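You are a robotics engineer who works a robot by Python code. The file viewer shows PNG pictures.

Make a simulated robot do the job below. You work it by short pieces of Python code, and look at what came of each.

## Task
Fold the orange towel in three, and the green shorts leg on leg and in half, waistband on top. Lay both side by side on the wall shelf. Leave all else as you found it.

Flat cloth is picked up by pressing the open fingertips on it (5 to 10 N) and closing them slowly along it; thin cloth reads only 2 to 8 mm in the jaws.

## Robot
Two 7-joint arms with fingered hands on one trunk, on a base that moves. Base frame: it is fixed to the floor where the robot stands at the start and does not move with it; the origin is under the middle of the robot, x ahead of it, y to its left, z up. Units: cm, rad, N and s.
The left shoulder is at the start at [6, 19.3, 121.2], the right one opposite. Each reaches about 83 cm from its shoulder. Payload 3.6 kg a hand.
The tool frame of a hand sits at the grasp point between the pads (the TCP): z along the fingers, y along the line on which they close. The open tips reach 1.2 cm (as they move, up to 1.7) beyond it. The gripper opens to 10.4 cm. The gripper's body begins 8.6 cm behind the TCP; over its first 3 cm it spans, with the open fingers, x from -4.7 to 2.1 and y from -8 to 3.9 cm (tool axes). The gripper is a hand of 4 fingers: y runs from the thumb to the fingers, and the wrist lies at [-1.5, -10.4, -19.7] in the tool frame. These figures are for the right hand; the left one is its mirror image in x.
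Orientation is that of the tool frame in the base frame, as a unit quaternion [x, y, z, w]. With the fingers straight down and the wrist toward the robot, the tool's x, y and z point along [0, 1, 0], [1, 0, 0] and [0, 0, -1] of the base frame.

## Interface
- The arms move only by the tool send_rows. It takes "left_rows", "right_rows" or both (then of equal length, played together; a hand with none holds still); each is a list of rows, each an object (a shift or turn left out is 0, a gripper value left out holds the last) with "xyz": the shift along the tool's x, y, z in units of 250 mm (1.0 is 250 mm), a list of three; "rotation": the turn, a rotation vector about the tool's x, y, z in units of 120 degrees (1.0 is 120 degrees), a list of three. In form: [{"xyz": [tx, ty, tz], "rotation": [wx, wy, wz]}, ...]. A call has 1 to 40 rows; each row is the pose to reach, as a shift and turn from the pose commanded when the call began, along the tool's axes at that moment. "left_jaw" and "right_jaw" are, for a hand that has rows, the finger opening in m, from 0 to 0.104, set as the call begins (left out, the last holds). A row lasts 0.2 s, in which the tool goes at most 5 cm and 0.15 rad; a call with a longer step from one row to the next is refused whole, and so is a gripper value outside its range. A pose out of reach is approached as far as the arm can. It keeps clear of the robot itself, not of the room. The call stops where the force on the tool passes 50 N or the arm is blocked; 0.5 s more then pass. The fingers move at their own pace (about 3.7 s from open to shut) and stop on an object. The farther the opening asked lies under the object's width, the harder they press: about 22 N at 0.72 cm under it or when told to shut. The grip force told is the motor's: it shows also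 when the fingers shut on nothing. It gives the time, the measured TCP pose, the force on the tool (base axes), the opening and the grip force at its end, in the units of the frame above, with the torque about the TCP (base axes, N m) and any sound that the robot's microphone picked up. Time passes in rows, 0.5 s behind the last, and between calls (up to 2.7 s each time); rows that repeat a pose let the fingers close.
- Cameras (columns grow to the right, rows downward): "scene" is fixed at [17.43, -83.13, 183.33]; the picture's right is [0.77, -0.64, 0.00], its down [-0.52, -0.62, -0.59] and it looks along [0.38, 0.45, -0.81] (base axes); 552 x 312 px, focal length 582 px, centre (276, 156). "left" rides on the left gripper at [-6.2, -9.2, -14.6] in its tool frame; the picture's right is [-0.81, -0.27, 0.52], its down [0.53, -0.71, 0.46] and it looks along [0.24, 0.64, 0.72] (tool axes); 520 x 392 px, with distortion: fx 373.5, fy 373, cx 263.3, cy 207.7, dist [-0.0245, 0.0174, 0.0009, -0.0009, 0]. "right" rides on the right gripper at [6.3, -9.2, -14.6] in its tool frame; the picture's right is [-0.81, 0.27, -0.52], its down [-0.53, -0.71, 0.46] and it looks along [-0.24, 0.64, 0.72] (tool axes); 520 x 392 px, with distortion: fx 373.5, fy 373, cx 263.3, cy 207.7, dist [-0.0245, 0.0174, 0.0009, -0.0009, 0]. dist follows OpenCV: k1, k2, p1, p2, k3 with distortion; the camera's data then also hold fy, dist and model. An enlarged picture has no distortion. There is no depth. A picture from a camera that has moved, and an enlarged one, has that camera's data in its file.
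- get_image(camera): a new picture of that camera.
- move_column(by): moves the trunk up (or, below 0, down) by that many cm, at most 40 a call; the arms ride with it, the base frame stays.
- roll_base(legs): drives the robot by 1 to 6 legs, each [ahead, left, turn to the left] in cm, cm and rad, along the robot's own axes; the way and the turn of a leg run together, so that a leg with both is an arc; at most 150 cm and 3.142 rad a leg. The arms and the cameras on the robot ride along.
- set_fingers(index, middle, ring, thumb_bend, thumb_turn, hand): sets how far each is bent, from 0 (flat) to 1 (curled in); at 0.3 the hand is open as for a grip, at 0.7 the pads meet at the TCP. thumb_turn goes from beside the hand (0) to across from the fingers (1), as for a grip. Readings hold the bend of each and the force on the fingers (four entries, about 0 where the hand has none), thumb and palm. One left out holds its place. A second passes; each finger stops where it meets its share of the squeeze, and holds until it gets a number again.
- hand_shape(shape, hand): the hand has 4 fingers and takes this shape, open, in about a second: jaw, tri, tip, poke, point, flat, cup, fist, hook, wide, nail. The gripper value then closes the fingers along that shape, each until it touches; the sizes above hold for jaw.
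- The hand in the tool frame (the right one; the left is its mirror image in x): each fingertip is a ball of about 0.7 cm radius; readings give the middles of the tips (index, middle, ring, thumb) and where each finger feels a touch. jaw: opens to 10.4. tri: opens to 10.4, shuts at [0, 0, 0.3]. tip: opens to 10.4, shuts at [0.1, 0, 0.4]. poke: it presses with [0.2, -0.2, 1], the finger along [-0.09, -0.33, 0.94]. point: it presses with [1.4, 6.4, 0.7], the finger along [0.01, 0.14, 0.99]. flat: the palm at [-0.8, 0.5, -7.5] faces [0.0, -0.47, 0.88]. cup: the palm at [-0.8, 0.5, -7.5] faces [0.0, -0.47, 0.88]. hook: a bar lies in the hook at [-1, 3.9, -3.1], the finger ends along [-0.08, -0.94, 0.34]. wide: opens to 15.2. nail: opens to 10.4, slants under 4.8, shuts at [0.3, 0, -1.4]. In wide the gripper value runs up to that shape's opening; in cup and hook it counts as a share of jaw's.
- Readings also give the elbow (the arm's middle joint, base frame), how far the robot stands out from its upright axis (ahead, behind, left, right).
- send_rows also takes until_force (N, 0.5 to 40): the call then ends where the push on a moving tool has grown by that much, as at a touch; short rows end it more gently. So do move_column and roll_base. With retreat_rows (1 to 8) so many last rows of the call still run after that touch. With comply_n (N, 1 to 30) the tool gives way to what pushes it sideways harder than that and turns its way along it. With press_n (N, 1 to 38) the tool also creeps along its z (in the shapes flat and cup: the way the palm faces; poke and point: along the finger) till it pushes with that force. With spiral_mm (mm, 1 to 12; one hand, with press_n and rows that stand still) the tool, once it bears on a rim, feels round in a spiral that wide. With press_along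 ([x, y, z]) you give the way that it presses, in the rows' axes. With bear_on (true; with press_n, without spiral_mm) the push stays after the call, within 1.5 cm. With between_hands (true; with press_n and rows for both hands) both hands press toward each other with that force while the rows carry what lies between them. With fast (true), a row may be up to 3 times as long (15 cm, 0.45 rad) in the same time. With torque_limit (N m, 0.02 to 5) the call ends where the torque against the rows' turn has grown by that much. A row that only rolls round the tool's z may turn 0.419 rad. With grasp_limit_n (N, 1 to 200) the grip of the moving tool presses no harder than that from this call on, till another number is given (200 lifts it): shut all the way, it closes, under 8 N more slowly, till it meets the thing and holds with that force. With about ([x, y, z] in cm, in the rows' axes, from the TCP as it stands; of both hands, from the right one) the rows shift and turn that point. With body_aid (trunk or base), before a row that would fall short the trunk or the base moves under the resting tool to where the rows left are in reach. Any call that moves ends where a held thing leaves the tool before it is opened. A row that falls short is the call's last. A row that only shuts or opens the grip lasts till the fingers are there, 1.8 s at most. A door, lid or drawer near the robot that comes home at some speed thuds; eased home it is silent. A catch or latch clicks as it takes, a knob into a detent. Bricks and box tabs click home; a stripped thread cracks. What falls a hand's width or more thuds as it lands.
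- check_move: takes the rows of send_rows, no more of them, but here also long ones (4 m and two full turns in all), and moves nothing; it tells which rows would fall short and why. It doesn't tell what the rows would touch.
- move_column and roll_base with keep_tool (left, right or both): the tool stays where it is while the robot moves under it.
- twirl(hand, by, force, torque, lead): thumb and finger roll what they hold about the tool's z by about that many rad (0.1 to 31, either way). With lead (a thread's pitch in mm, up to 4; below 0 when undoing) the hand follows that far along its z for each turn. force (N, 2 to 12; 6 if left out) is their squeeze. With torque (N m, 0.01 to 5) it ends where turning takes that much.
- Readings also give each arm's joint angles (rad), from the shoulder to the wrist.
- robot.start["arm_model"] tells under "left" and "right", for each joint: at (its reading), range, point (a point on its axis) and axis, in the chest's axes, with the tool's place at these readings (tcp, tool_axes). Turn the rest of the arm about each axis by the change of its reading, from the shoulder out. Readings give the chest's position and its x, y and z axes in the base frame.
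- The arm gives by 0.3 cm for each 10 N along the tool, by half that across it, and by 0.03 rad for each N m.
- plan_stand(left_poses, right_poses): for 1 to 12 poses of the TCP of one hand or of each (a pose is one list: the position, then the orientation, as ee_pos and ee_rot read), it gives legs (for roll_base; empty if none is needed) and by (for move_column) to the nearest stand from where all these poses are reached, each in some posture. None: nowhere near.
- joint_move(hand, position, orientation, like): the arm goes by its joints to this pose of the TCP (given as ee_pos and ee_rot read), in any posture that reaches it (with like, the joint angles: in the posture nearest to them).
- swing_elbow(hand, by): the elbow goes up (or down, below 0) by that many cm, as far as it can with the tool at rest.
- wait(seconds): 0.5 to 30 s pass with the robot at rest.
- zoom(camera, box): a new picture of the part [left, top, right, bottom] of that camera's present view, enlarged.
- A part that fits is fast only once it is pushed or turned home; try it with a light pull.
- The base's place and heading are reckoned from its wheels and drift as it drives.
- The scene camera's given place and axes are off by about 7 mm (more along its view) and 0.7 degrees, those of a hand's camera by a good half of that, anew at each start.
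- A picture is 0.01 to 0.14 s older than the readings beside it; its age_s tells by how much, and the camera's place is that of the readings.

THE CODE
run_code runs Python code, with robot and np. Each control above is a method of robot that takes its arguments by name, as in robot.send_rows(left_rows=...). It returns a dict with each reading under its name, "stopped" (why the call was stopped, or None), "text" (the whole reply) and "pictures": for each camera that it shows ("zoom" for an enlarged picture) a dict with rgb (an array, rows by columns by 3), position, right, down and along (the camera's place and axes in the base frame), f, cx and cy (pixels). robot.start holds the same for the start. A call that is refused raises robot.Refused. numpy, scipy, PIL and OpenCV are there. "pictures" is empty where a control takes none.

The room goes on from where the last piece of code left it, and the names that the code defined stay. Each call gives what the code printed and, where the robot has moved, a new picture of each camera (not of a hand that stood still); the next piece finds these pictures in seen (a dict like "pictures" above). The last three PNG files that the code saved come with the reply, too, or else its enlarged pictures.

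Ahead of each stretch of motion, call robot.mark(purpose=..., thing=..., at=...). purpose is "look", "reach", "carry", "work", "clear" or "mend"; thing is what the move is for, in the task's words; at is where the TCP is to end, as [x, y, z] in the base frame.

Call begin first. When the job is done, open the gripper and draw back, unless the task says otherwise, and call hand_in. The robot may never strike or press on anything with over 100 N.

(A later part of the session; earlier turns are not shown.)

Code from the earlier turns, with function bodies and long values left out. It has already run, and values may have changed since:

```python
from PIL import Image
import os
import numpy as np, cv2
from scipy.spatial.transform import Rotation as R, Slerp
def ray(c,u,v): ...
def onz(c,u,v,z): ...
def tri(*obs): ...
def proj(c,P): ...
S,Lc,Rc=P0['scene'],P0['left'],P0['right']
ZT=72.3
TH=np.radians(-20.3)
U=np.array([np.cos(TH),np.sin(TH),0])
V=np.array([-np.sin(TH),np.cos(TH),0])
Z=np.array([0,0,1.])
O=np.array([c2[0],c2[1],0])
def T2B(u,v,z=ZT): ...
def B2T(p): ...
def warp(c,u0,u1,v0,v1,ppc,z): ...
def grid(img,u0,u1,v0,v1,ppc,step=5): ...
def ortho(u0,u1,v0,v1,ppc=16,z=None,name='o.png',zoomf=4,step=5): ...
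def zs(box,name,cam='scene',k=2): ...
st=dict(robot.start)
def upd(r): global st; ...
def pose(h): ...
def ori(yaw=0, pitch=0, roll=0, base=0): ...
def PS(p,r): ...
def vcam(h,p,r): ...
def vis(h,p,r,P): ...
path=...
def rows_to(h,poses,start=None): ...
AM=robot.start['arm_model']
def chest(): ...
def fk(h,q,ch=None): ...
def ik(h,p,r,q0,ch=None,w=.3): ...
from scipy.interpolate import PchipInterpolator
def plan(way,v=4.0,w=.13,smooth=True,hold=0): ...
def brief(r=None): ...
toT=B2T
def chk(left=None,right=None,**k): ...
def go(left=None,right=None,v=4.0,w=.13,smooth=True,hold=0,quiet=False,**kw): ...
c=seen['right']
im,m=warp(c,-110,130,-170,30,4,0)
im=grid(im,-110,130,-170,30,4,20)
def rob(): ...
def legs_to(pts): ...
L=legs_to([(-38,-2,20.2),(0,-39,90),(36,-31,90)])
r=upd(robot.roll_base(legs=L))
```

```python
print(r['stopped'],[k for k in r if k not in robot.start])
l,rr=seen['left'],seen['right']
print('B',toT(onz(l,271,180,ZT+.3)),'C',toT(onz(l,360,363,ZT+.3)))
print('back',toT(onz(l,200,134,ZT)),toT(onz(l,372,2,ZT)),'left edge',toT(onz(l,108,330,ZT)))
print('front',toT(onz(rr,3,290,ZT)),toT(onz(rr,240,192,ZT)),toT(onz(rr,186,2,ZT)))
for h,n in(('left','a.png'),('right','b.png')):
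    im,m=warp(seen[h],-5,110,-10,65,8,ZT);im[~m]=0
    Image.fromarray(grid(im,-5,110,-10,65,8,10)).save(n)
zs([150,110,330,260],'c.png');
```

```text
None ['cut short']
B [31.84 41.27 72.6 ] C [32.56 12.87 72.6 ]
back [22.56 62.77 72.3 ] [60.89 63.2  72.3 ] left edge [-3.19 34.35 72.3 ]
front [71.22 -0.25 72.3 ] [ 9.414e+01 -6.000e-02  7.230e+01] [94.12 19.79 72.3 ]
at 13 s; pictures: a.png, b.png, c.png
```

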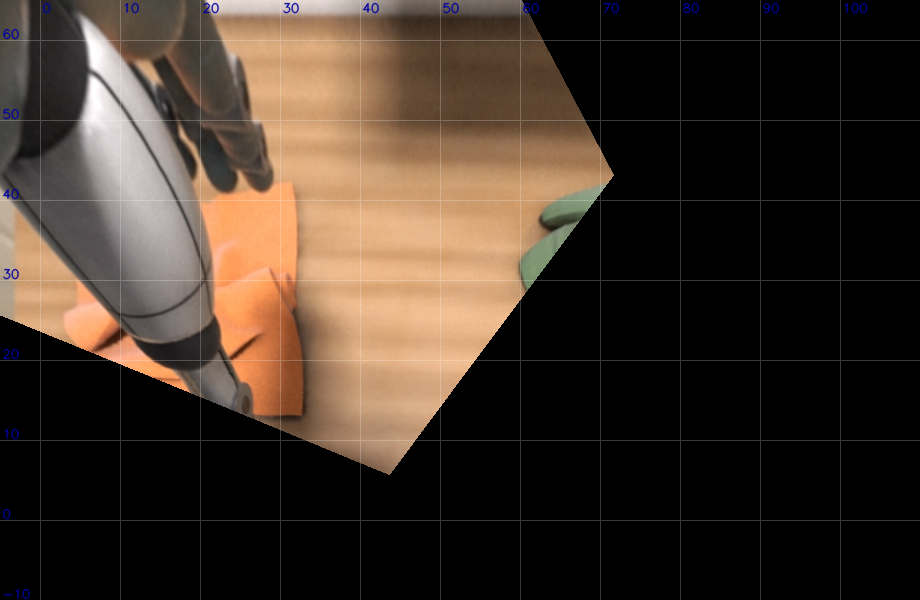

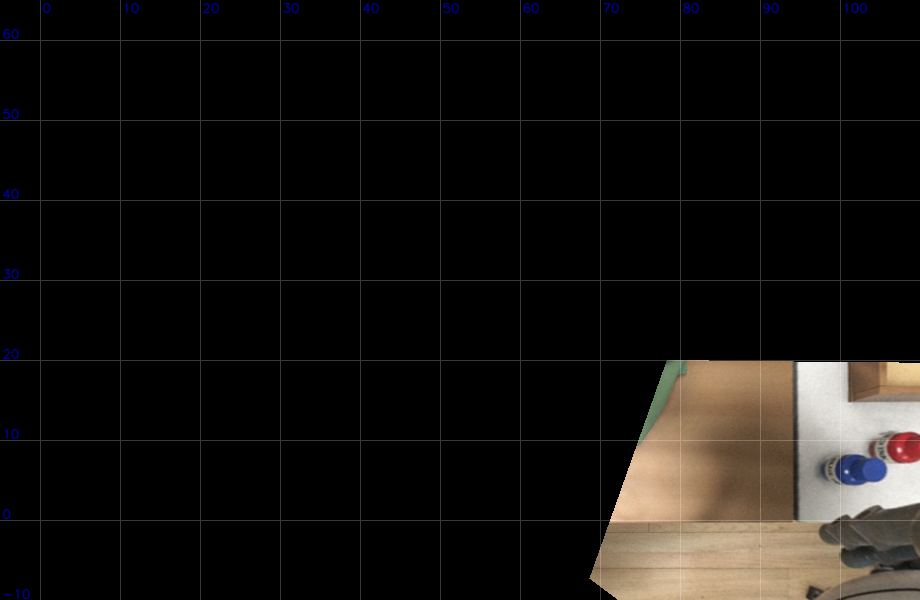

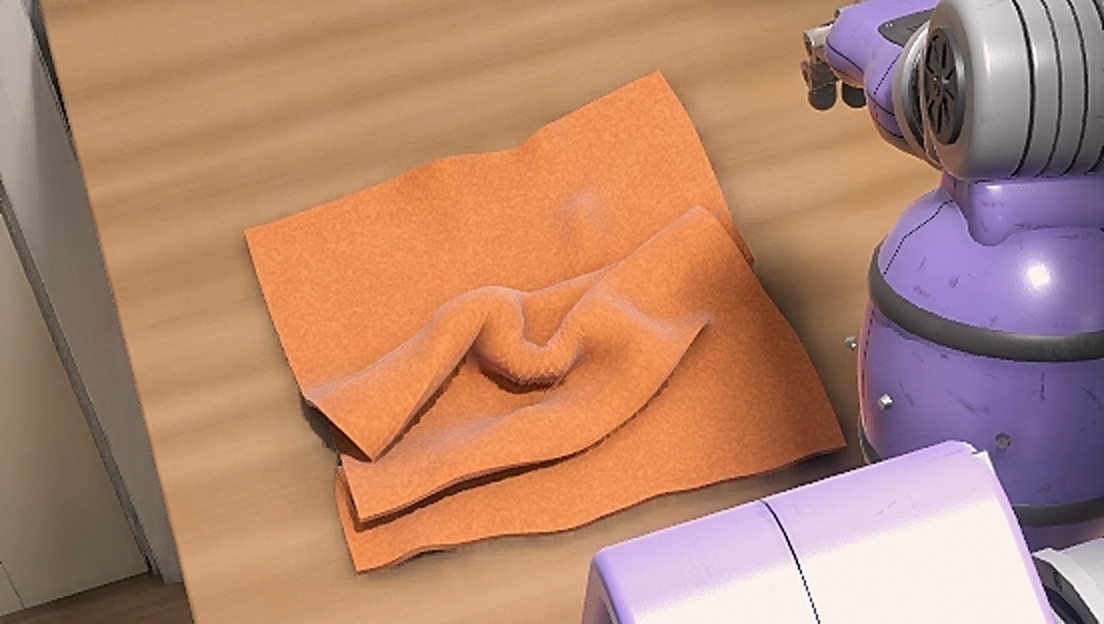

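```python
print(os.listdir('pics'))
HB=np.degrees(TH)+90
def O_(yaw=0,pitch=0,roll=0):return ori(yaw,pitch,roll,HB)
def PT(u,v,z):return T2B(u,v,z)
for vv in (33,36,39):
  for yl in (0,20,-20):
    r=robot.plan_stand(left_poses=[PS(PT(9,vv-3,74.5),O_(yl))],right_poses=[PS(PT(30,vv,74.5),O_(-yl))])
    print(vv,yl,r.get('legs'),r.get('by'))
for px in[(25,260),(40,270),(30,300),(68,308),(5,255)]:
    print(px,[onz(S,*px,z).round(0) for z in(0,20,40,60)])
```

```text
['011_zoom.png', '001_scene.png', '021_zoom.png', '001_right.png', '007_zoom.json', '012_zoom.json', '046_scene.json', '004_zoom.png', '013_zoom.json', '048_left.png', '008_zoom.png', '000_scene.png', '003_zoom.json', '017_zoom.json', '039_right.json', '005_zoom.png', '039_scene.png', '000_left.json', '001_right.json', '000_left.png', '015_zoom.json', '039_right.png', '037_scene.png', '002_zoom.json', '018_zoom.png', '000_scene.json', '039_left.json', '051_zoom.json', '050_scene.json', '012_zoom.png', '039_scene.json', '050_left.png', '011_zoom.json', '007_zoom.png', '048_scene.png', '051_zoom.png', '010_zoom.json', '014_zoom.json', '037_right.png', '039_left.png', '008_zoom.json', '009_zoom.png', '037_left.json', '000_right.png', '014_zoom.png', '046_scene.png', '020_zoom.png', '016_zoom.json', '001_left.png', '048_left.json', '050_right.json', '046_right.png', '016_zoom.png', '046_left.json', '001_left.json', '048_scene.json', '037_scene.json', '048_right.png', '037_left.png', '046_left.png', '018_zoom.json', '050_scene.png', '020_zoom.json', '037_right.json', '006_zoom.json', '050_right.png', '006_zoom.png', '004_zoom.json', '021_zoom.json', '019_zoom.json', '010_zoom.png', '013_zoom.png', '050_left.json', '003_zoom.png', '017_zoom.png', '009_zoom.json', '048_right.json', '002_zoom.png', '019_zoom.png', '005_zoom.json',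 '015_zoom.png', '001_scene.json', '046_right.json', '000_right.json']
33 0 [] -30.0
33 20 [[0.0, 7.5, 0.0]] -20.0
33 -20 [] -30.0
36 0 [[7.5, 7.5, 0.0]] -10.0
36 20 [[7.5, 7.5, 0.0]] -10.0
36 -20 [[7.5, 7.5, 0.0]] -10.0
39 0 [[7.5, 0.0, 0.0]] -20.0
39 20 [[7.5, 7.5, 0.0]] -20.0
39 -20 [[7.5, 0.0, 0.0]] -20.0
(25, 260) [array([ 8., 41.,  0.]), array([ 9., 28., 20.]), array([10., 14., 40.]), array([11.,  1., 60.])]
(40, 270) [array([11., 35.,  0.]), array([11., 22., 20.]), array([12.,  9., 40.]), array([13., -4., 60.])]
(30, 300) [array([ 3., 27.,  0.]), array([ 5., 15., 20.]), array([ 6.,  3., 40.]), array([ 8., -9., 60.])]
(68, 308) [array([12., 16.,  0.]), array([12.,  5., 20.]), array([13., -5., 40.]), array([ 14., -16.,  60.])]
(5, 255) [array([ 4., 48.,  0.]), array([ 5., 33., 20.]), array([ 7., 19., 40.]), array([ 8.,  5., 60.])]
at 13 s; pictures: scene
```

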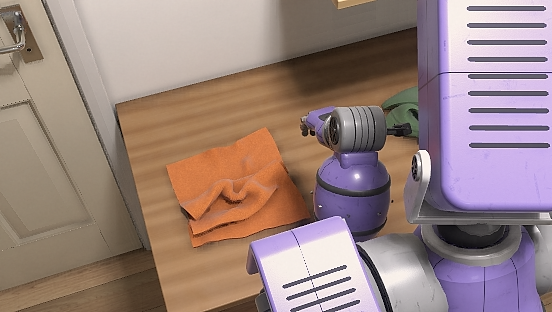

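```python
im=Image.open('pics/046_scene.png').convert('RGB').crop((0,200,160,312)).resize((960,672),Image.BICUBIC);im.save('a.png')
```

```text
at 13 s; pictures: a.png
```

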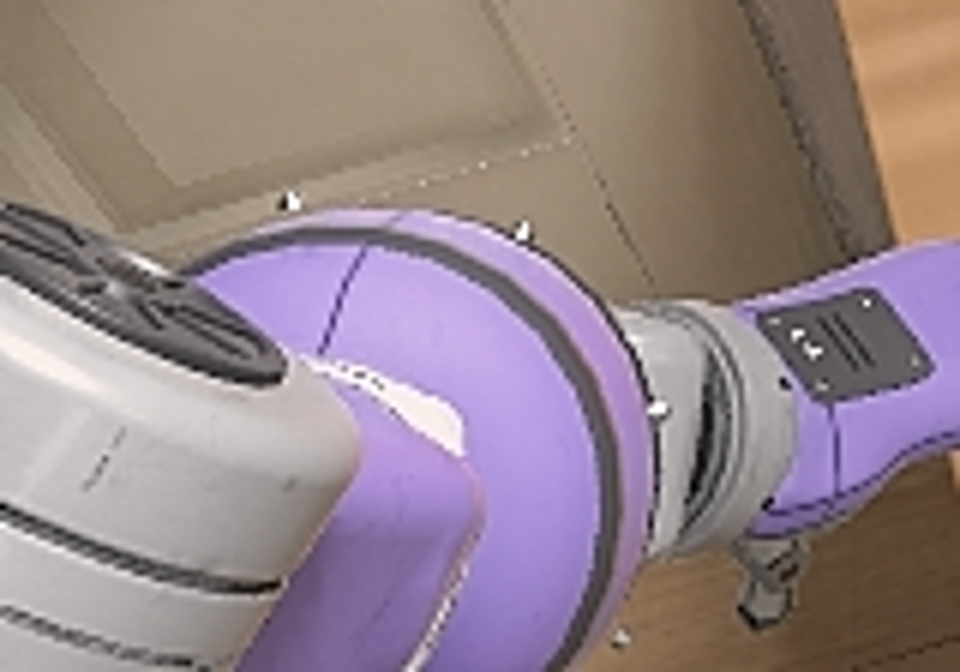

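```python
im=Image.open('pics/048_scene.png').convert('RGB').crop((0,200,160,312)).resize((960,672),Image.BICUBIC);im.save('a.png')
```

```text
at 13 s; pictures: a.png
```

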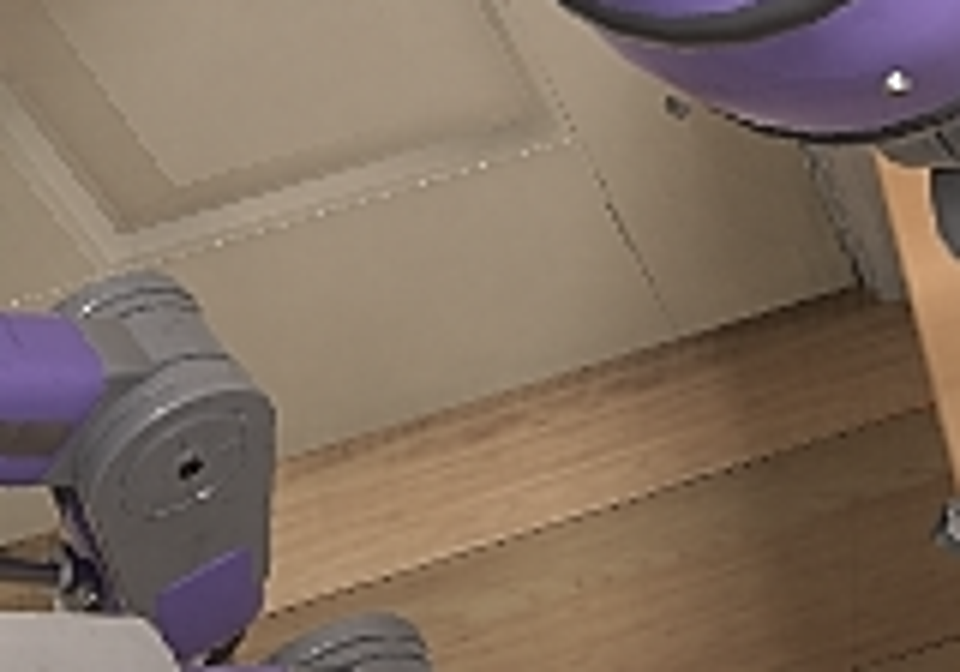

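```python
def vchest(u,v,dz=0,pitch=24.2,dx=4.15):
    Rz=R.from_euler('z',HB,degrees=True)
    return T2B(u,v,0)+Rz.apply([dx,0,122+dz]),(Rz*R.from_euler('y',pitch,degrees=True)).as_matrix()
def margin(h,q):
    rg=np.array(AM[h]['range']);return np.minimum(q-rg[:,0],rg[:,1]-q)
def sols(h,p,r,ch,n=25,seed=0):
    rg=np.array(AM[h]['range']);rs=np.random.RandomState(seed);out=[]
    for i in range(n):
        q,e=ik(h,p,r,rs.uniform(rg[:,0],rg[:,1])*.8,ch,w=.05)
        if e<.1:out.append(q)
    return out
def track(h,poses,q,ch,show=True):
    for p,r in poses:
        q,e=ik(h,p,r,q,ch,w=.15);el=fk(h,q,ch)[2][3]
        if show:print('  ',toT(p),'e%.1f'%e,q.round(2),'m%.2f'%margin(h,q).min(),'elb',toT(el).round(0))
    return q
ch=vchest(22,-20)
for h,p in(('left',PT(8.5,35,74.5)),('right',PT(30,38,74.5))):
    print(h)
    for q in sorted(sols(h,p,O_(),ch),key=lambda q:q[1]):print(q.round(2),toT(fk(h,q,ch)[2][3]).round(0),margin(h,q).min().round(2))
```

```text
left
[ 0.69 -0.38  0.31  1.54 -0.25 -1.06 -0.31] [14. -4. 94.] 0.02
[ 0.69 -0.38  0.31  1.54 -0.25 -1.06 -0.31] [14. -4. 94.] 0.02
[ 0.69 -0.38  0.31  1.54 -0.25 -1.06 -0.31] [14. -4. 94.] 0.02
[ 0.66 -0.24  0.14  1.54 -0.19 -1.09 -0.14] [10. -4. 92.] 0.16
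[ 0.65 -0.18  0.06  1.54 -0.15 -1.11 -0.06] [ 8. -4. 92.] 0.22
[ 0.67  0.08 -0.22  1.54 -0.02 -1.13  0.24] [ 1. -4. 92.] 0.48
[ 0.68  0.11 -0.26  1.54 -0.   -1.13  0.28] [ 0. -3. 92.] 0.51
[ 0.7   0.18 -0.34  1.54  0.04 -1.13  0.37] [-2. -3. 92.] 0.58
[ 0.71  0.2  -0.38  1.54  0.05 -1.13  0.4 ] [-3. -3. 92.] 0.61
[ 0.72  0.23 -0.41  1.54  0.07 -1.13  0.43] [-3. -2. 93.] 0.63
[ 0.86  0.43 -0.72  1.54  0.19 -1.09  0.72] [-9.  0. 96.] 0.83
[ 0.88  0.46 -0.78  1.54  0.21 -1.08  0.77] [-9.  1. 96.] 0.86
[ 1.75  0.55 -2.14  1.54  0.46 -0.79  1.73] [-12.  13. 113.] 0.43
[ 1.07  0.58 -1.09  1.54 -2.84  1.03 -2.14] [-12.   4. 100.] 0.02
[ 1.07  0.58 -1.09  1.54 -2.84  1.03 -2.14] [-12.   4. 100.] 0.02
[ 1.54  0.63 -1.8   1.54 -2.71  0.88 -1.66] [-13.  10. 109.] 0.15
right
[ 0.77 -0.38  0.19  1.35 -0.36 -1.   -0.1 ] [30. -1. 95.] 0.02
[ 0.77 -0.38  0.19  1.35 -0.36 -1.   -0.1 ] [30. -1. 95.] 0.02
[ 0.77 -0.38  0.19  1.35 -0.36 -1.   -0.1 ] [30. -1. 95.] 0.02
[ 0.77 -0.38  0.19  1.35 -0.36 -1.   -0.1 ] [30. -1. 95.] 0.02
[ 0.77 -0.38  0.19  1.35 -0.36 -1.   -0.1 ] [30. -1. 95.] 0.02
[ 0.79 -0.02 -0.3   1.35 -0.11 -1.09  0.33] [40. -0. 93.] 0.38
[ 0.79 -0.02 -0.3   1.35 -0.11 -1.09  0.34] [40. -0. 93.] 0.38
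[ 0.81  0.03 -0.37  1.35 -0.07 -1.1   0.4 ] [41.  0. 93.] 0.43
[ 0.81  0.04 -0.38  1.35 -0.07 -1.1   0.41] [41.  0. 93.] 0.44
[ 0.83  0.08 -0.45  1.35 -0.03 -1.1   0.47] [43.  1. 94.] 0.49
[ 0.96  0.27 -0.78  1.35  0.13 -1.09  0.74] [48.  4. 96.] 0.67
[ 0.98  0.28 -0.81  1.35  0.15 -1.09  0.77] [48.  4. 96.] 0.68
[ 1.72  0.38 -2.07  1.35  0.57 -0.8   1.65] [ 50.  14. 112.] 0.49
[ 1.18  0.41 -1.17  1.35 -2.84  1.03 -2.11] [ 51.   7. 100.] 0.02
[ 1.18  0.41 -1.17  1.35 -2.84  1.03 -2.11] [ 51.   7. 100.] 0.02
[ 1.37  0.45 -1.5   1.35 -2.73  0.96 -1.88] [ 52.  10. 104.] 0.13
at 13 s; pictures: none, as the robot has not moved
```

```python
for j4 in(0.05,.4,.6,.8,1,1.35,1.7,2,2.3,2.5):
    q=np.array(AM['left']['at']);q[3]=j4;pts=fk('left',q)[2];print(j4,np.linalg.norm(pts[5]-pts[1]).round(1),end='; ')
print()
for ru,rv in((25,-25),):
  ch=vchest(ru,rv)
  for h,u in(('left',8.5),('right',30.5)):
    print(ru,rv,h)
    seq=[(PT(u,35 if h=='left' else 38,74.5),O_()),(PT(u,36,90),O_(0,10)),(PT(u,36,105),O_(0,25)),(PT(u,36,122),O_(0,40)),(PT(u,36,116),O_(0,35)),(PT(u,28,108),O_(0,25)),(PT(u,18,98),O_(0,5)),(PT(u,12,92),O_(0,-10)),(PT(u,7,88),O_(0,-20)),(PT(u,14,82),O_(0,-10)),(PT(u,21,75),O_(0,0))]
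    track(h,seq,np.array([.95,.45,-.85,1.4,.2,-1.08,.8]),ch)
```

```text
0.05 60.1; 0.4 60.0; 0.6 59.1; 0.8 57.6; 1 55.5; 1.35 50.5; 1.7 44.0; 2 37.4; 2.3 29.9; 2.5 24.6; 
25 -25 left
   [ 8.5 35.  74.5] e0.0 [ 1.03  0.46 -0.82  1.3   0.34 -0.96  0.68] m0.86 elb [-6. -1. 99.]
   [ 8.5 36.  90. ] e0.0 [ 1.1   0.59 -0.73  1.72  0.34 -1.22  0.74] m0.78 elb [-10.  -0. 101.]
   [  8.5  36.  105. ] e0.0 [ 1.21  0.65 -0.64  2.    0.3  -1.36  0.77] m0.51 elb [-12.   1. 105.]
   [  8.5  36.  122. ] e0.0 [ 1.48  0.62 -0.56  2.07  0.33 -1.47  0.73] m0.44 elb [-11.   5. 110.]
   [  8.5  36.  116. ] e0.0 [ 1.37  0.64 -0.59  2.08  0.31 -1.44  0.75] m0.44 elb [-12.   3. 108.]
   [  8.5  28.  108. ] e0.0 [ 1.17  0.74 -0.58  2.33  0.36 -1.59  0.86] m0.19 elb [-14.  -1. 105.]
   [ 8.5 18.  98. ] e0.0 [ 0.96  0.82 -0.6   2.47  0.52 -1.75  0.97] m0.04 elb [-16.  -5. 103.]
   [ 8.5 12.  92. ] e0.0 [ 0.85  0.84 -0.63  2.47  0.63 -1.8   1.01] m0.05 elb [-16.  -8. 102.]
   [ 8.5  7.  88. ] e0.0 [ 0.74  0.86 -0.66  2.46  0.68 -1.8   1.04] m0.05 elb [-17. -10. 101.]
   [ 8.5 14.  82. ] e0.0 [ 0.7   0.82 -0.75  2.23  0.41 -1.49  0.96] m0.28 elb [-16. -11. 100.]
   [ 8.5 21.  75. ] e0.0 [ 0.69  0.7  -0.81  1.9   0.17 -1.13  0.94] m0.61 elb [-13. -10.  97.]
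25 -25 right
   [30.5 38.  74.5] e0.0 [ 1.15  0.15 -0.88  1.02  0.2  -0.97  0.76] m0.56 elb [47.  3. 99.]
   [30.5 36.  90. ] e0.0 [ 1.15  0.31 -0.82  1.64  0.15 -1.35  0.82] m0.66 elb [ 52.   3. 100.]
   [ 30.5  36.  105. ] e0.0 [ 1.28  0.34 -0.77  1.92  0.08 -1.52  0.82] m0.49 elb [ 53.   5. 103.]
   [ 30.5  36.  122. ] e0.0 [ 1.54  0.3  -0.7   1.99  0.08 -1.63  0.75] m0.38 elb [ 52.   9. 110.]
   [ 30.5  36.  116. ] e0.0 [ 1.44  0.32 -0.73  1.99  0.07 -1.6   0.78] m0.40 elb [ 52.   8. 107.]
   [ 30.5  28.  108. ] e0.0 [ 1.26  0.36 -0.77  2.23  0.08 -1.81  0.85] m0.20 elb [ 53.   5. 103.]
   [30.5 18.  98. ] e0.0 [ 1.16  0.45 -0.91  2.37  0.3  -1.99  1.08] m0.02 elb [ 56.   2. 101.]
   [30.5 12.  92. ] e0.0 [ 1.11  0.51 -1.    2.36  0.5  -1.99  1.24] m0.02 elb [ 57.   0. 100.]
   [30.5  7.  88. ] e0.0 [ 1.    0.53 -1.03  2.36  0.57 -1.99  1.28] m0.02 elb [58. -2. 98.]
   [30.5 14.  82. ] e0.0 [ 0.99  0.56 -1.12  2.14  0.32 -1.66  1.2 ] m0.35 elb [59. -3. 98.]
   [30.5 21.  75. ] e0.0 [ 0.97  0.51 -1.19  1.82  0.09 -1.3   1.22] m0.70 elb [57. -3. 97.]
at 13 s; pictures: none, as the robot has not moved
```

```python
robot.mark(purpose='reach',thing='orange towel',at=PT(27,17,97).tolist())
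r=upd(robot.roll_base(legs=legs_to([(27,-25,90)])));print(r['stopped'],rob(),r.get('cut short'))
like={}
for h,u in(('left',8.5),('right',31)):
    q,e=ik(h,PT(u,26,90),O_(),np.array([1.15,.7,-1.1,1.9,.4,-1.3,1.1]),w=.1);like[h]=q;print(h,q.round(2),e)
    q0=np.array(st[h+'_joint angles'])
    for s in np.linspace(0,1,6):
        a,b,pts=fk(h,q0+(q-q0)*s);print('  tcp',toT(a).round(0),'elb',toT(pts[3]).round(0),'wr',toT(pts[5]).round(0))
```

```text
None (np.float64(27.51), np.float64(-25.33), np.float64(1.5643018381548488)) None
left [ 1.22  0.92 -1.    2.03  0.6  -1.32  1.  ] 0.00024078573764503642
  tcp [27. 17. 97.] elb [19. -9. 93.] wr [ 26.   6. 117.]
  tcp [27. 20. 97.] elb [12. -6. 93.] wr [ 25.   8. 115.]
  tcp [26. 23. 95.] elb [ 4. -3. 95.] wr [ 23.   9. 112.]
  tcp [22. 25. 93.] elb [-3. -1. 98.] wr [ 20.  12. 111.]
  tcp [16. 26. 91.] elb [ -9.  -1. 102.] wr [ 14.  14. 110.]
  tcp [ 8. 26. 90.] elb [-15.  -3. 108.] wr [  7.  16. 110.]
right [ 1.3   0.46 -1.12  1.91  0.41 -1.59  1.14] 0.0003100783679100511
  tcp [72.  5. 92.] elb [ 65.  -3. 140.] wr [ 67.   7. 114.]
  tcp [76.  2. 89.] elb [ 74. -13. 135.] wr [ 72.   4. 111.]
  tcp [71.  3. 83.] elb [ 78. -17. 124.] wr [ 70.   3. 105.]
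  tcp [61.  9. 78.] elb [ 76. -15. 112.] wr [ 62.   8. 100.]
  tcp [47. 19. 80.] elb [ 69.  -6. 104.] wr [ 48.  14. 102.]
  tcp [31. 26. 90.] elb [ 58.   4. 104.] wr [ 32.  16. 110.]
at 15 s; pictures: scene, right, left
```

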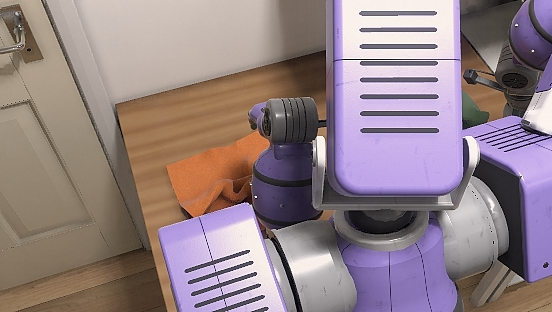

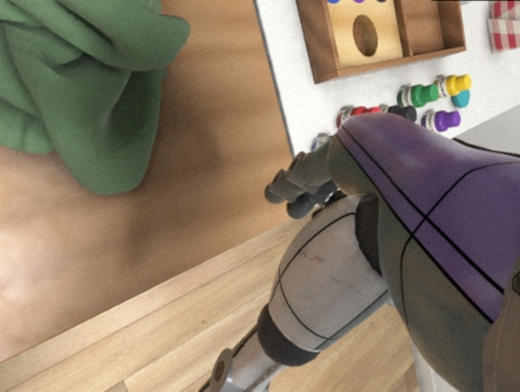

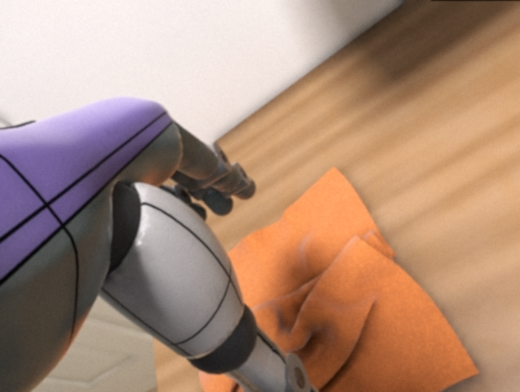

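```python
def jm(h,p,r,q0):
    q,e=ik(h,p,r,np.array(q0),w=.1)
    x=upd(robot.joint_move(hand=h,position=[float(a) for a in p],orientation=r.as_quat().tolist(),like=q.tolist()));return x
robot.mark(purpose='reach',thing='orange towel, far left corner',at=PT(8.5,26,90).tolist())
r=jm('left',PT(8.5,26,90),O_(),like['left'])
robot.mark(purpose='reach',thing='orange towel, far right corner',at=PT(32,24,96).tolist())
r=jm('right',PT(32,24,96),O_(),[1.45,.55,-1.2,2,.5,-1.6,1.2]);brief(r)
```

```text
t 21.6 stopped: None
left T [ 8.5  26.01 89.97] F [0.1, 0.2, -0.1] gap 10.36 grip 0.0 q [ 1.19  0.91 -0.97  2.03  0.6  -1.32  0.98] elb [-14.91  -3.21 107.2 ]
right T [31.93 23.98 95.98] F [0.3, -0.1, 0.1] gap 10.36 grip 0.1 q [ 1.51  0.54 -1.21  2.06  0.61 -1.68  1.27] elb [ 60.51   5.92 109.1 ]
at 22 s; pictures: scene, right, left
```

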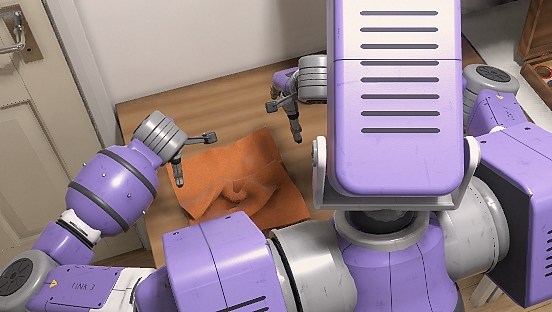

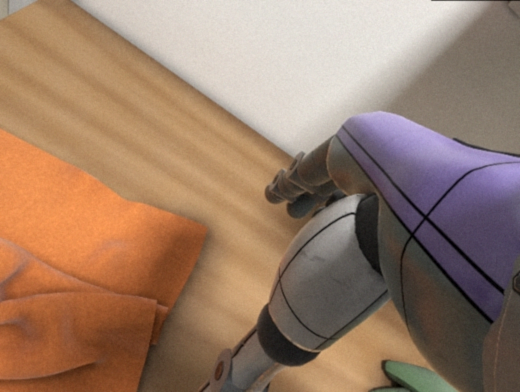

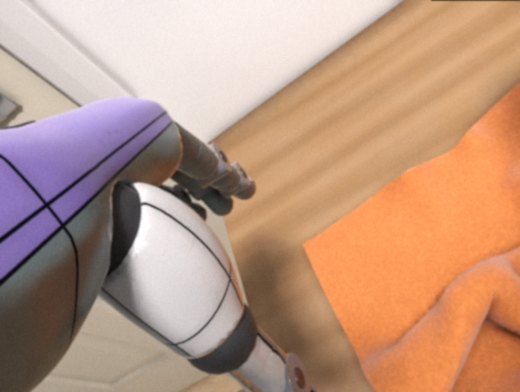

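```python
import json,glob
def loadpic(name):
    d=json.load(open('pics/'+name+'.json'));return d
fs=sorted(glob.glob('pics/*_left.json'));print(fs[-4:]);print(open(fs[-2]).read())
l,rr=seen['left'],seen['right']
for z in(72.5,73,73.5,74):
    print(z,'A',toT(onz(l,303,244,z)),'B',toT(onz(rr,208,229,z)),'BL',toT(onz(rr,68,0,z)),toT(onz(rr,290,153,z)),toT(onz(l,214,146,z)),toT(onz(l,402,0,z)),'| scene A,B',toT(onz(S,167,165,z)),toT(onz(S,266,127,z)))
zs([240,300,520,392],'a.png','right');
```

```text
['pics/050_left.json', 'pics/061_left.json', 'pics/063_left.json', 'pics/066_left.json']
{"position": [61.27, -42.41, 111.86], "right": [0.6628, -0.5426, -0.5159], "down": [-0.7487, -0.4825, -0.4545], "along": [-0.0023, 0.6876, -0.7261], "f": 373.5, "cx": 263.3, "cy": 207.7, "fy": 373.0, "dist": [-0.0245, 0.0174, 0.0009, -0.0009, 0], "model": "radial", "age_s": 0.02}
72.5 A [ 6.71 37.96 72.5 ] B [32.82 40.46 72.5 ] BL [ 1.02 60.56 72.5 ] [39.35 61.6  72.5 ] [ 0.35 60.81 72.5 ] [32.36 62.51 72.5 ] | scene A,B [ 9.05 36.6  72.5 ] [34.53 39.66 72.5 ]
73 A [ 6.83 37.63 73.  ] B [32.73 40.13 73.  ] BL [ 1.34 59.96 73.  ] [39.17 60.99 73.  ] [ 0.57 60.13 73.  ] [32.09 61.8  73.  ] | scene A,B [ 9.04 36.23 73.  ] [34.41 39.27 73.  ]
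73.5 A [ 6.96 37.3  73.5 ] B [32.63 39.79 73.5 ] BL [ 1.67 59.36 73.5 ] [38.99 60.37 73.5 ] [ 0.8  59.44 73.5 ] [31.81 61.09 73.5 ] | scene A,B [ 9.03 35.85 73.5 ] [34.28 38.88 73.5 ]
74 A [ 7.08 36.97 74.  ] B [32.54 39.45 74.  ] BL [ 1.99 58.75 74.  ] [38.81 59.76 74.  ] [ 1.02 58.76 74.  ] [31.54 60.38 74.  ] | scene A,B [ 9.02 35.48 74.  ] [34.16 38.5  74.  ]
at 22 s; pictures: a.png
```

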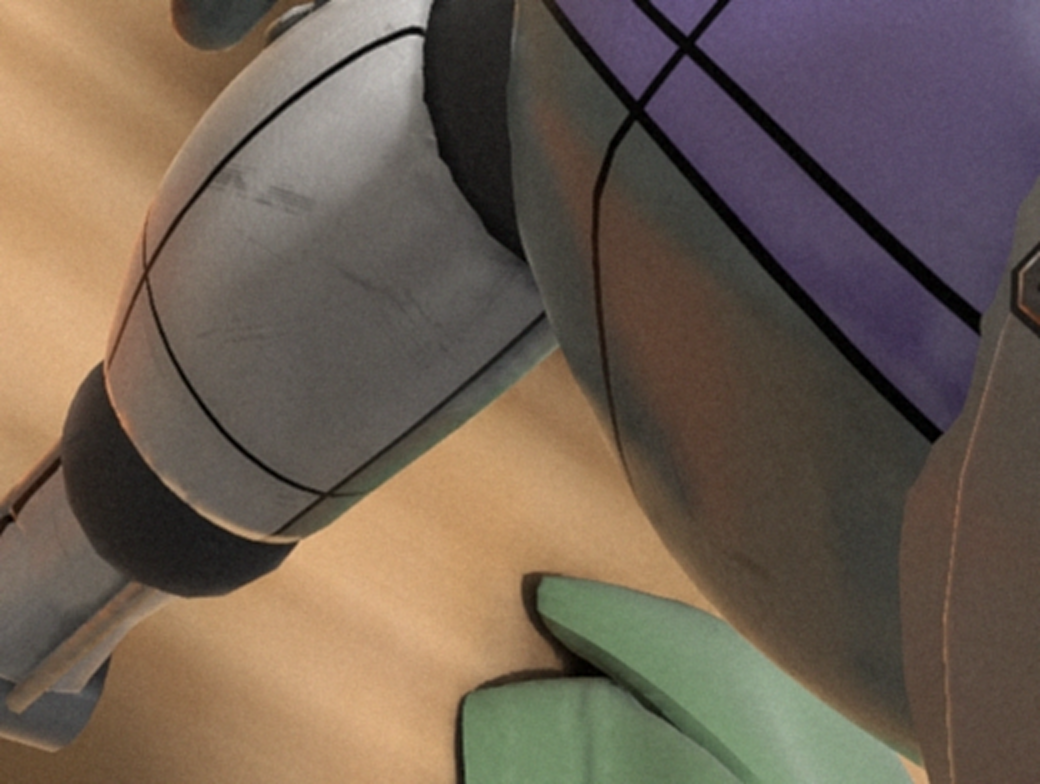

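```python
def loadpic(name):
    d=json.load(open('pics/'+name+'.json'))
    for k in('position','right','down','along','dist'):
        if k in d:d[k]=np.array(d[k],float)
    d['rgb']=np.array(Image.open('pics/'+name+'.png').convert('RGB'));return d
def tips(h):
    p,r=pose(h);return np.array([toT(p+r.apply(t)) for t in st[h+'_fingertips']])
lprev,rprev=seen['left'],seen['right']
robot.mark(purpose='reach',thing='orange towel, far corners',at=PT(9.05,35,77.5).tolist())
r=go(left=[(PT(9.05,35,77.5),O_())],right=[(PT(30.6,37,77.5),O_())],v=2.0,left_jaw=.036,right_jaw=.036,hold=1)
print(tips('left'),tips('right'))
```

```text
t 24.7 stopped: None
left T [ 8.99 35.   77.51] F [-0.2, 0.1, 0.0] gap 3.6 grip 0.1 q [ 1.18  0.61 -1.04  1.39  0.48 -0.96  0.82] elb [ -7.62   0.44 102.4 ]
right T [30.72 37.08 77.53] F [0.2, -0.2, 0.0] gap 3.56 grip 0.0 q [ 1.39  0.25 -1.34  1.13  0.44 -1.01  1.08] elb [ 51.79   6.43 104.1 ]
[[ 9.57 37.51 77.15]
 [ 7.86 37.48 77.02]
 [ 6.36 37.62 77.51]
 [ 8.98 32.5  77.19]] [[30.13 39.58 77.09]
 [31.8  39.55 77.12]
 [33.46 39.74 77.58]
 [30.71 34.53 77.27]]
at 25 s; pictures: scene, right, left
```

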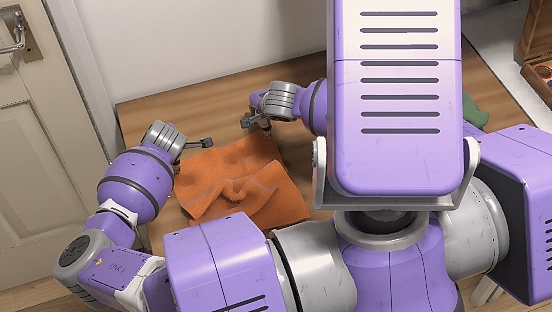

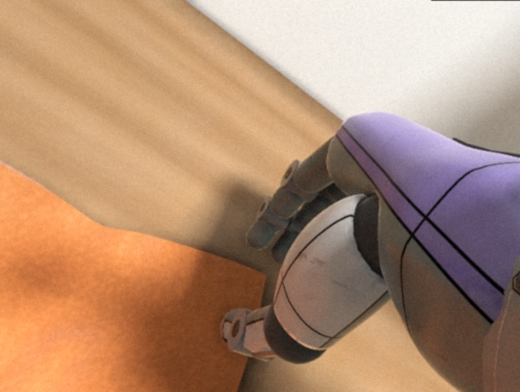

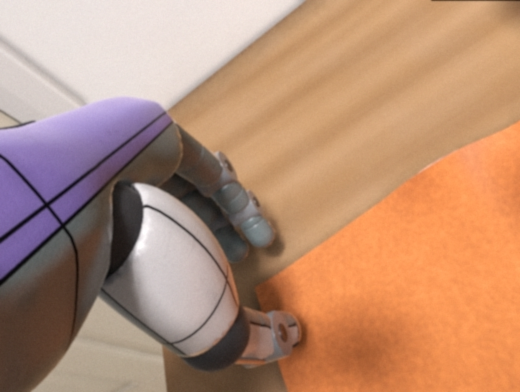

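```python
l,rr=seen['left'],seen['right']
X,e=tri((lprev,303,244),(l,256,288));print(toT(X),e)
X,e=tri((rprev,208,229),(rr,266,275));print(toT(X),e)
for z in(72.5,73,73.5):print(z,toT(onz(l,256,288,z)),toT(onz(rr,266,275,z)))
def hz(h,name,box=None,marks=None,k=2):
    box=box or ([170,180,370,380] if h=='left' else [160,180,360,380])
    c=robot.zoom(camera=h,box=box)['pictures']['zoom'];im=cv2.resize(c['rgb'],None,fx=k,fy=k,interpolation=cv2.INTER_CUBIC)
    if marks is not None:
        for x,y in proj(c,[T2B(*m) for m in marks]):cv2.drawMarker(im,(int(x*k),int(y*k)),(0,255,255),cv2.MARKER_CROSS,14,1)
    Image.fromarray(im).save(name);return c
for h,n in(('left','a.png'),('right','b.png')):
    t=tips(h);t2=t.copy();t2[:,2]=73;hz(h,n,marks=list(t)+list(t2))
```

```text
[ 7.38 36.27 75.  ] [0.05, 0.05]
[32.67 39.97 73.2 ] [0.01, 0.01]
72.5 [ 6.2  37.71 72.5 ] [32.98 40.42 72.5 ]
73 [ 6.43 37.41 73.  ] [32.77 40.1  73.  ]
73.5 [ 6.67 37.1  73.5 ] [32.55 39.78 73.5 ]
at 25 s; pictures: a.png, b.png
```

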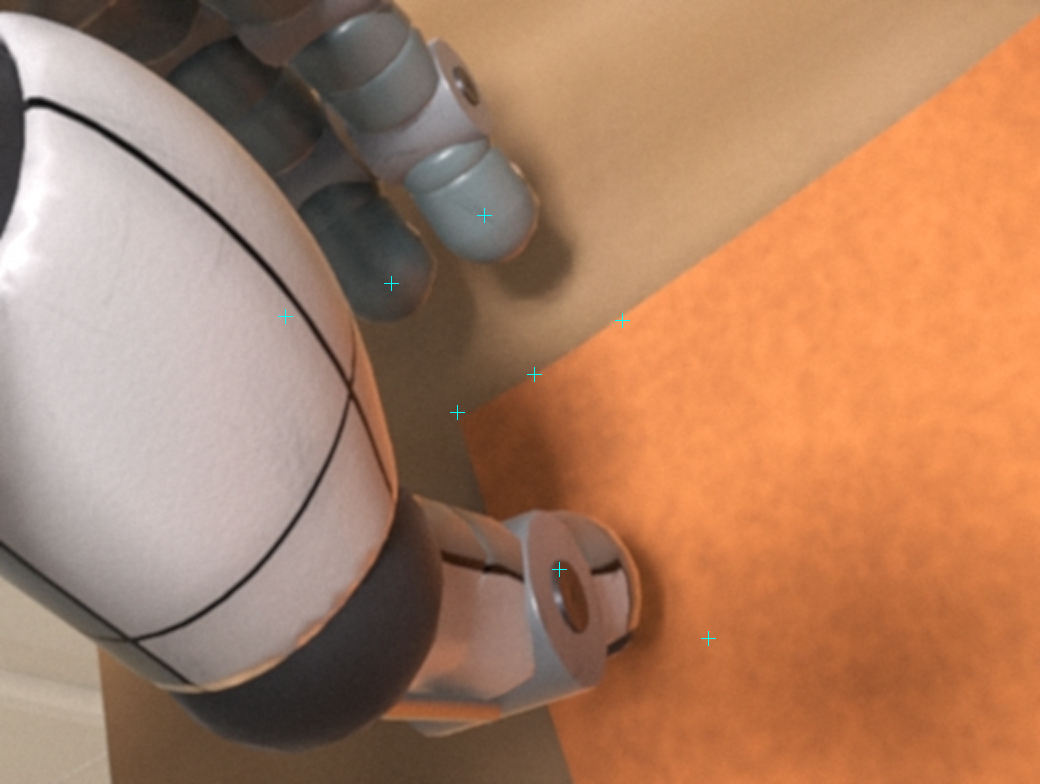

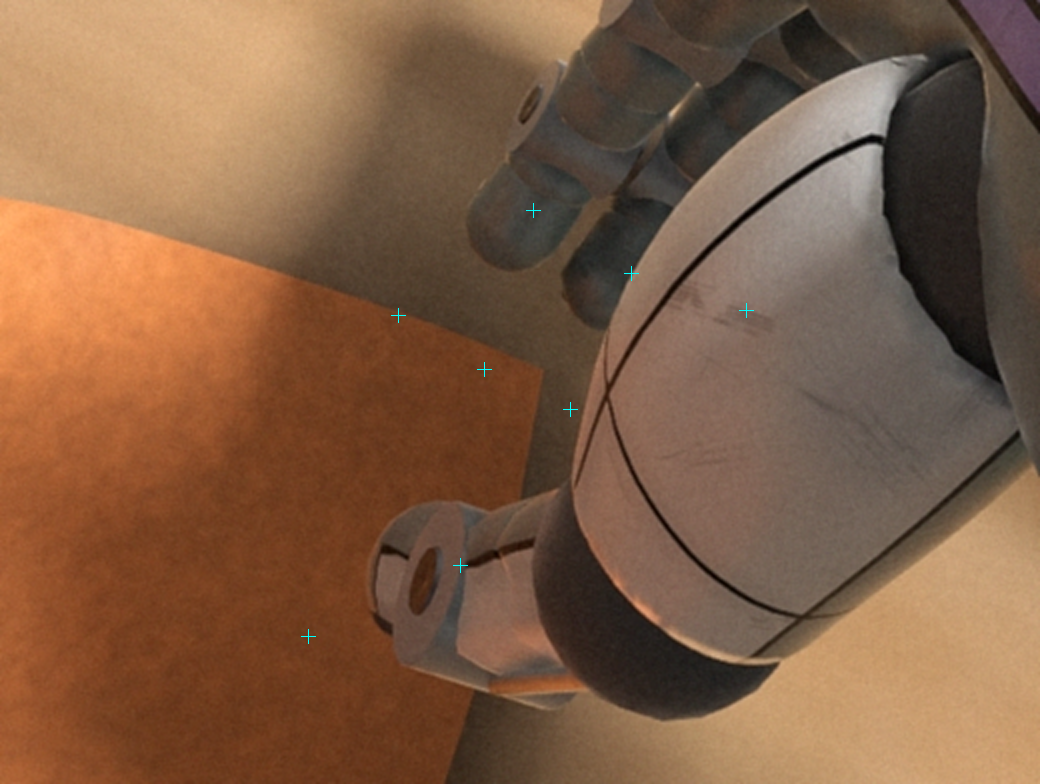

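```python
def still(hs,n,**kw):
    r=upd(robot.send_rows(**{h+'_rows':[{'xyz':[0,0,0],'rotation':[0,0,0]}]*n for h in hs},**kw));return r
LR=('left','right')
robot.mark(purpose='reach',thing='orange towel, far corners',at=PT(8.7,34.6,74.2).tolist())
r=go(left=[(PT(8.7,34.6,74.8),O_())],right=[(PT(30.6,36.9,74.8),O_())],v=1.0,until_force=4)
r=still(LR,6,press_n=6);brief(r);print(r['text'])
```

```text
t 26.5 stopped: stopped in row 3 (right hand): the force on the tool changed by as much as was asked; the commanded pose now lies on the row's line, as far along as the tool got
left T [ 8.76 34.66 75.52] F [0.3, 0.3, 2.2] gap 3.48 grip 0.0 q [ 1.16  0.6  -1.07  1.35  0.46 -0.91  0.83] elb [ -7.33   0.23 102.  ]
right T [30.59 36.94 75.52] F [0.0, 0.1, 2.2] gap 3.44 grip 0.0 q [ 1.36  0.22 -1.34  1.06  0.42 -0.96  1.08] elb [ 50.86   6.08 103.3 ]
t 28.0 stopped: None
left T [ 8.79 34.73 75.43] F [0.3, -0.1, 6.0] gap 3.6 grip 0.2 q [ 1.16  0.6  -1.07  1.34  0.47 -0.9   0.83] elb [ -7.24   0.26 102.  ]
right T [30.58 36.97 75.43] F [0.3, 0.6, 5.1] gap 3.6 grip 0.1 q [ 1.36  0.22 -1.34  1.05  0.42 -0.95  1.08] elb [ 50.76   6.04 103.3 ]
time: 28.0
left_ee_pos: [47.39, -8.14, 75.43]
left_ee_rot: [0.176, 0.984, 0.0, -0.002]
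left_wrist_force: [0.3, -0.1, 6.0]
left_mean force: [0.33, 0.09, 4.8]
left_moment: [-0.18, 0.03, 0.0]
left_finger_gap: 3.6
left_grasp_force: 0.2
left_shape: jaw
left_bend: [0.56, 0.56, 0.56, 0.56, 1.0]
left_finger forces: [0.1, 0.0, 0.0, 0.0, 0.0, 0.0]
left_fingertips: [[-0.58, 2.51, 0.36], [1.13, 2.48, 0.5], [2.64, 2.61, 0.01], [0.01, -2.5, 0.32]]
left_joint angles: [1.164, 0.599, -1.07, 1.337, 0.466, -0.901, 0.831]
left_elbow: [20.4, -34.9, 102.0]
right_ee_pos: [68.6, -13.59, 75.43]
right_ee_rot: [0.176, 0.984, 0.001, 0.0]
right_wrist_force: [0.3, 0.6, 5.1]
right_mean force: [0.3, 0.21, 4.79]
right_moment: [-0.06, 0.02, -0.01]
right_finger_gap: 3.6
right_grasp_force: 0.1
right_shape: jaw
right_bend: [0.56, 0.57, 0.56, 0.56, 1.0]
right_finger forces: [0.1, 0.0, 0.0, 0.0, 0.0, 0.0]
right_fingertips: [[0.59, 2.5, 0.44], [-1.08, 2.47, 0.42], [-2.74, 2.66, -0.04], [0.04, -2.65, 0.33]]
right_joint angles: [1.361, 0.218, -1.339, 1.054, 0.417, -0.951, 1.075]
right_elbow: [76.8, -49.6, 103.3]
left joints allow a turn about the tool's z of: [1.222, -1.571]
right joints allow a turn about the tool's z of: [0.873, -0.698]
trunk travel left (down, up): [-44.2, 9.4]
robot x, y, heading: [44.09, -70.94, 1.21]
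stands out: [68.0, 26.0, 42.0, 31.0]
chest position: [45.42, -67.06, 121.95]
chest axes: [[0.3208, 0.854, -0.4096], [-0.9361, 0.3517, 0.0002], [0.1442, 0.3834, 0.9123]]
at 28 s; pictures: scene, right, left
```

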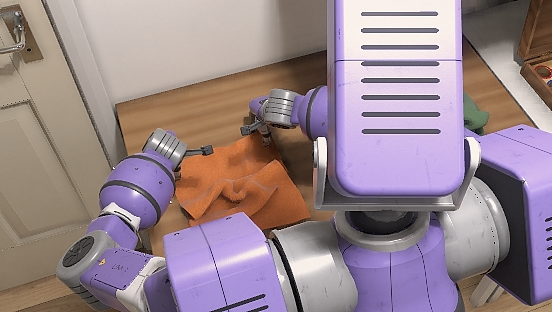

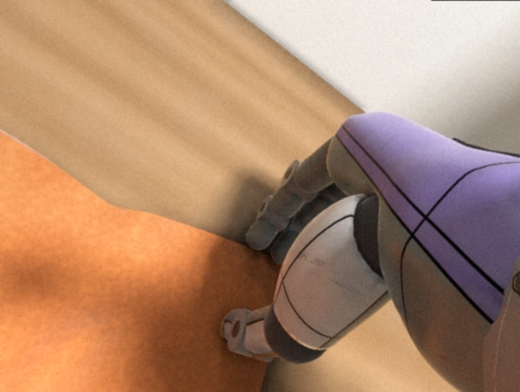

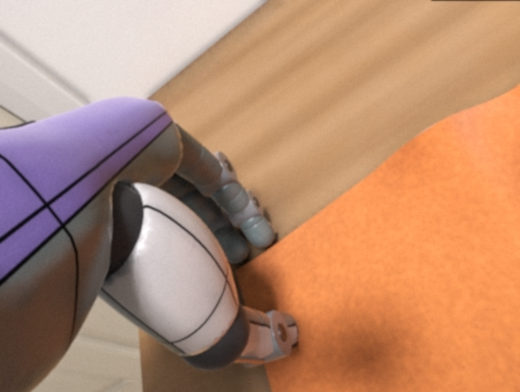

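```python
ZT=74.1
def T2B(u,v,z=None):return O+u*U+v*V+(ZT if z is None else z)*Z
robot.mark(purpose='reach',thing='orange towel, far corners',at=st['left_ee_pos'])
r=still(LR,9,press_n=6,left_jaw=0,right_jaw=0);brief(r)
for h in LR:print(st[h+'_finger forces'],st[h+'_fingertips'])
hz('left','a.png');hz('right','b.png');
```

```text
t 31.7 stopped: None
left T [ 8.82 34.66 75.43] F [-0.2, -1.3, 6.0] gap 0.0 grip 22.3 q [ 1.16  0.6  -1.07  1.34  0.47 -0.9   0.83] elb [ -7.24   0.26 102.  ]
right T [30.56 36.89 75.48] F [-0.2, -1.1, 5.7] gap 0.0 grip 22.0 q [ 1.36  0.22 -1.34  1.06  0.42 -0.95  1.08] elb [ 50.86   6.08 103.3 ]
[0.0, 0.1, 0.1, 0.0, 0.0, 0.0] [[-0.76, 0.25, 0.4], [1.11, 0.23, 0.37], [2.67, 0.04, -0.07], [0.05, -1.1, 0.34]]
[0.0, 0.0, 0.0, 0.0, 0.0, 0.0] [[0.7, 0.25, 0.31], [-0.95, 0.25, 0.32], [-2.82, 0.03, 0.19], [-0.05, -1.12, 0.39]]
at 32 s; pictures: scene, right, left, a.png, b.png
```

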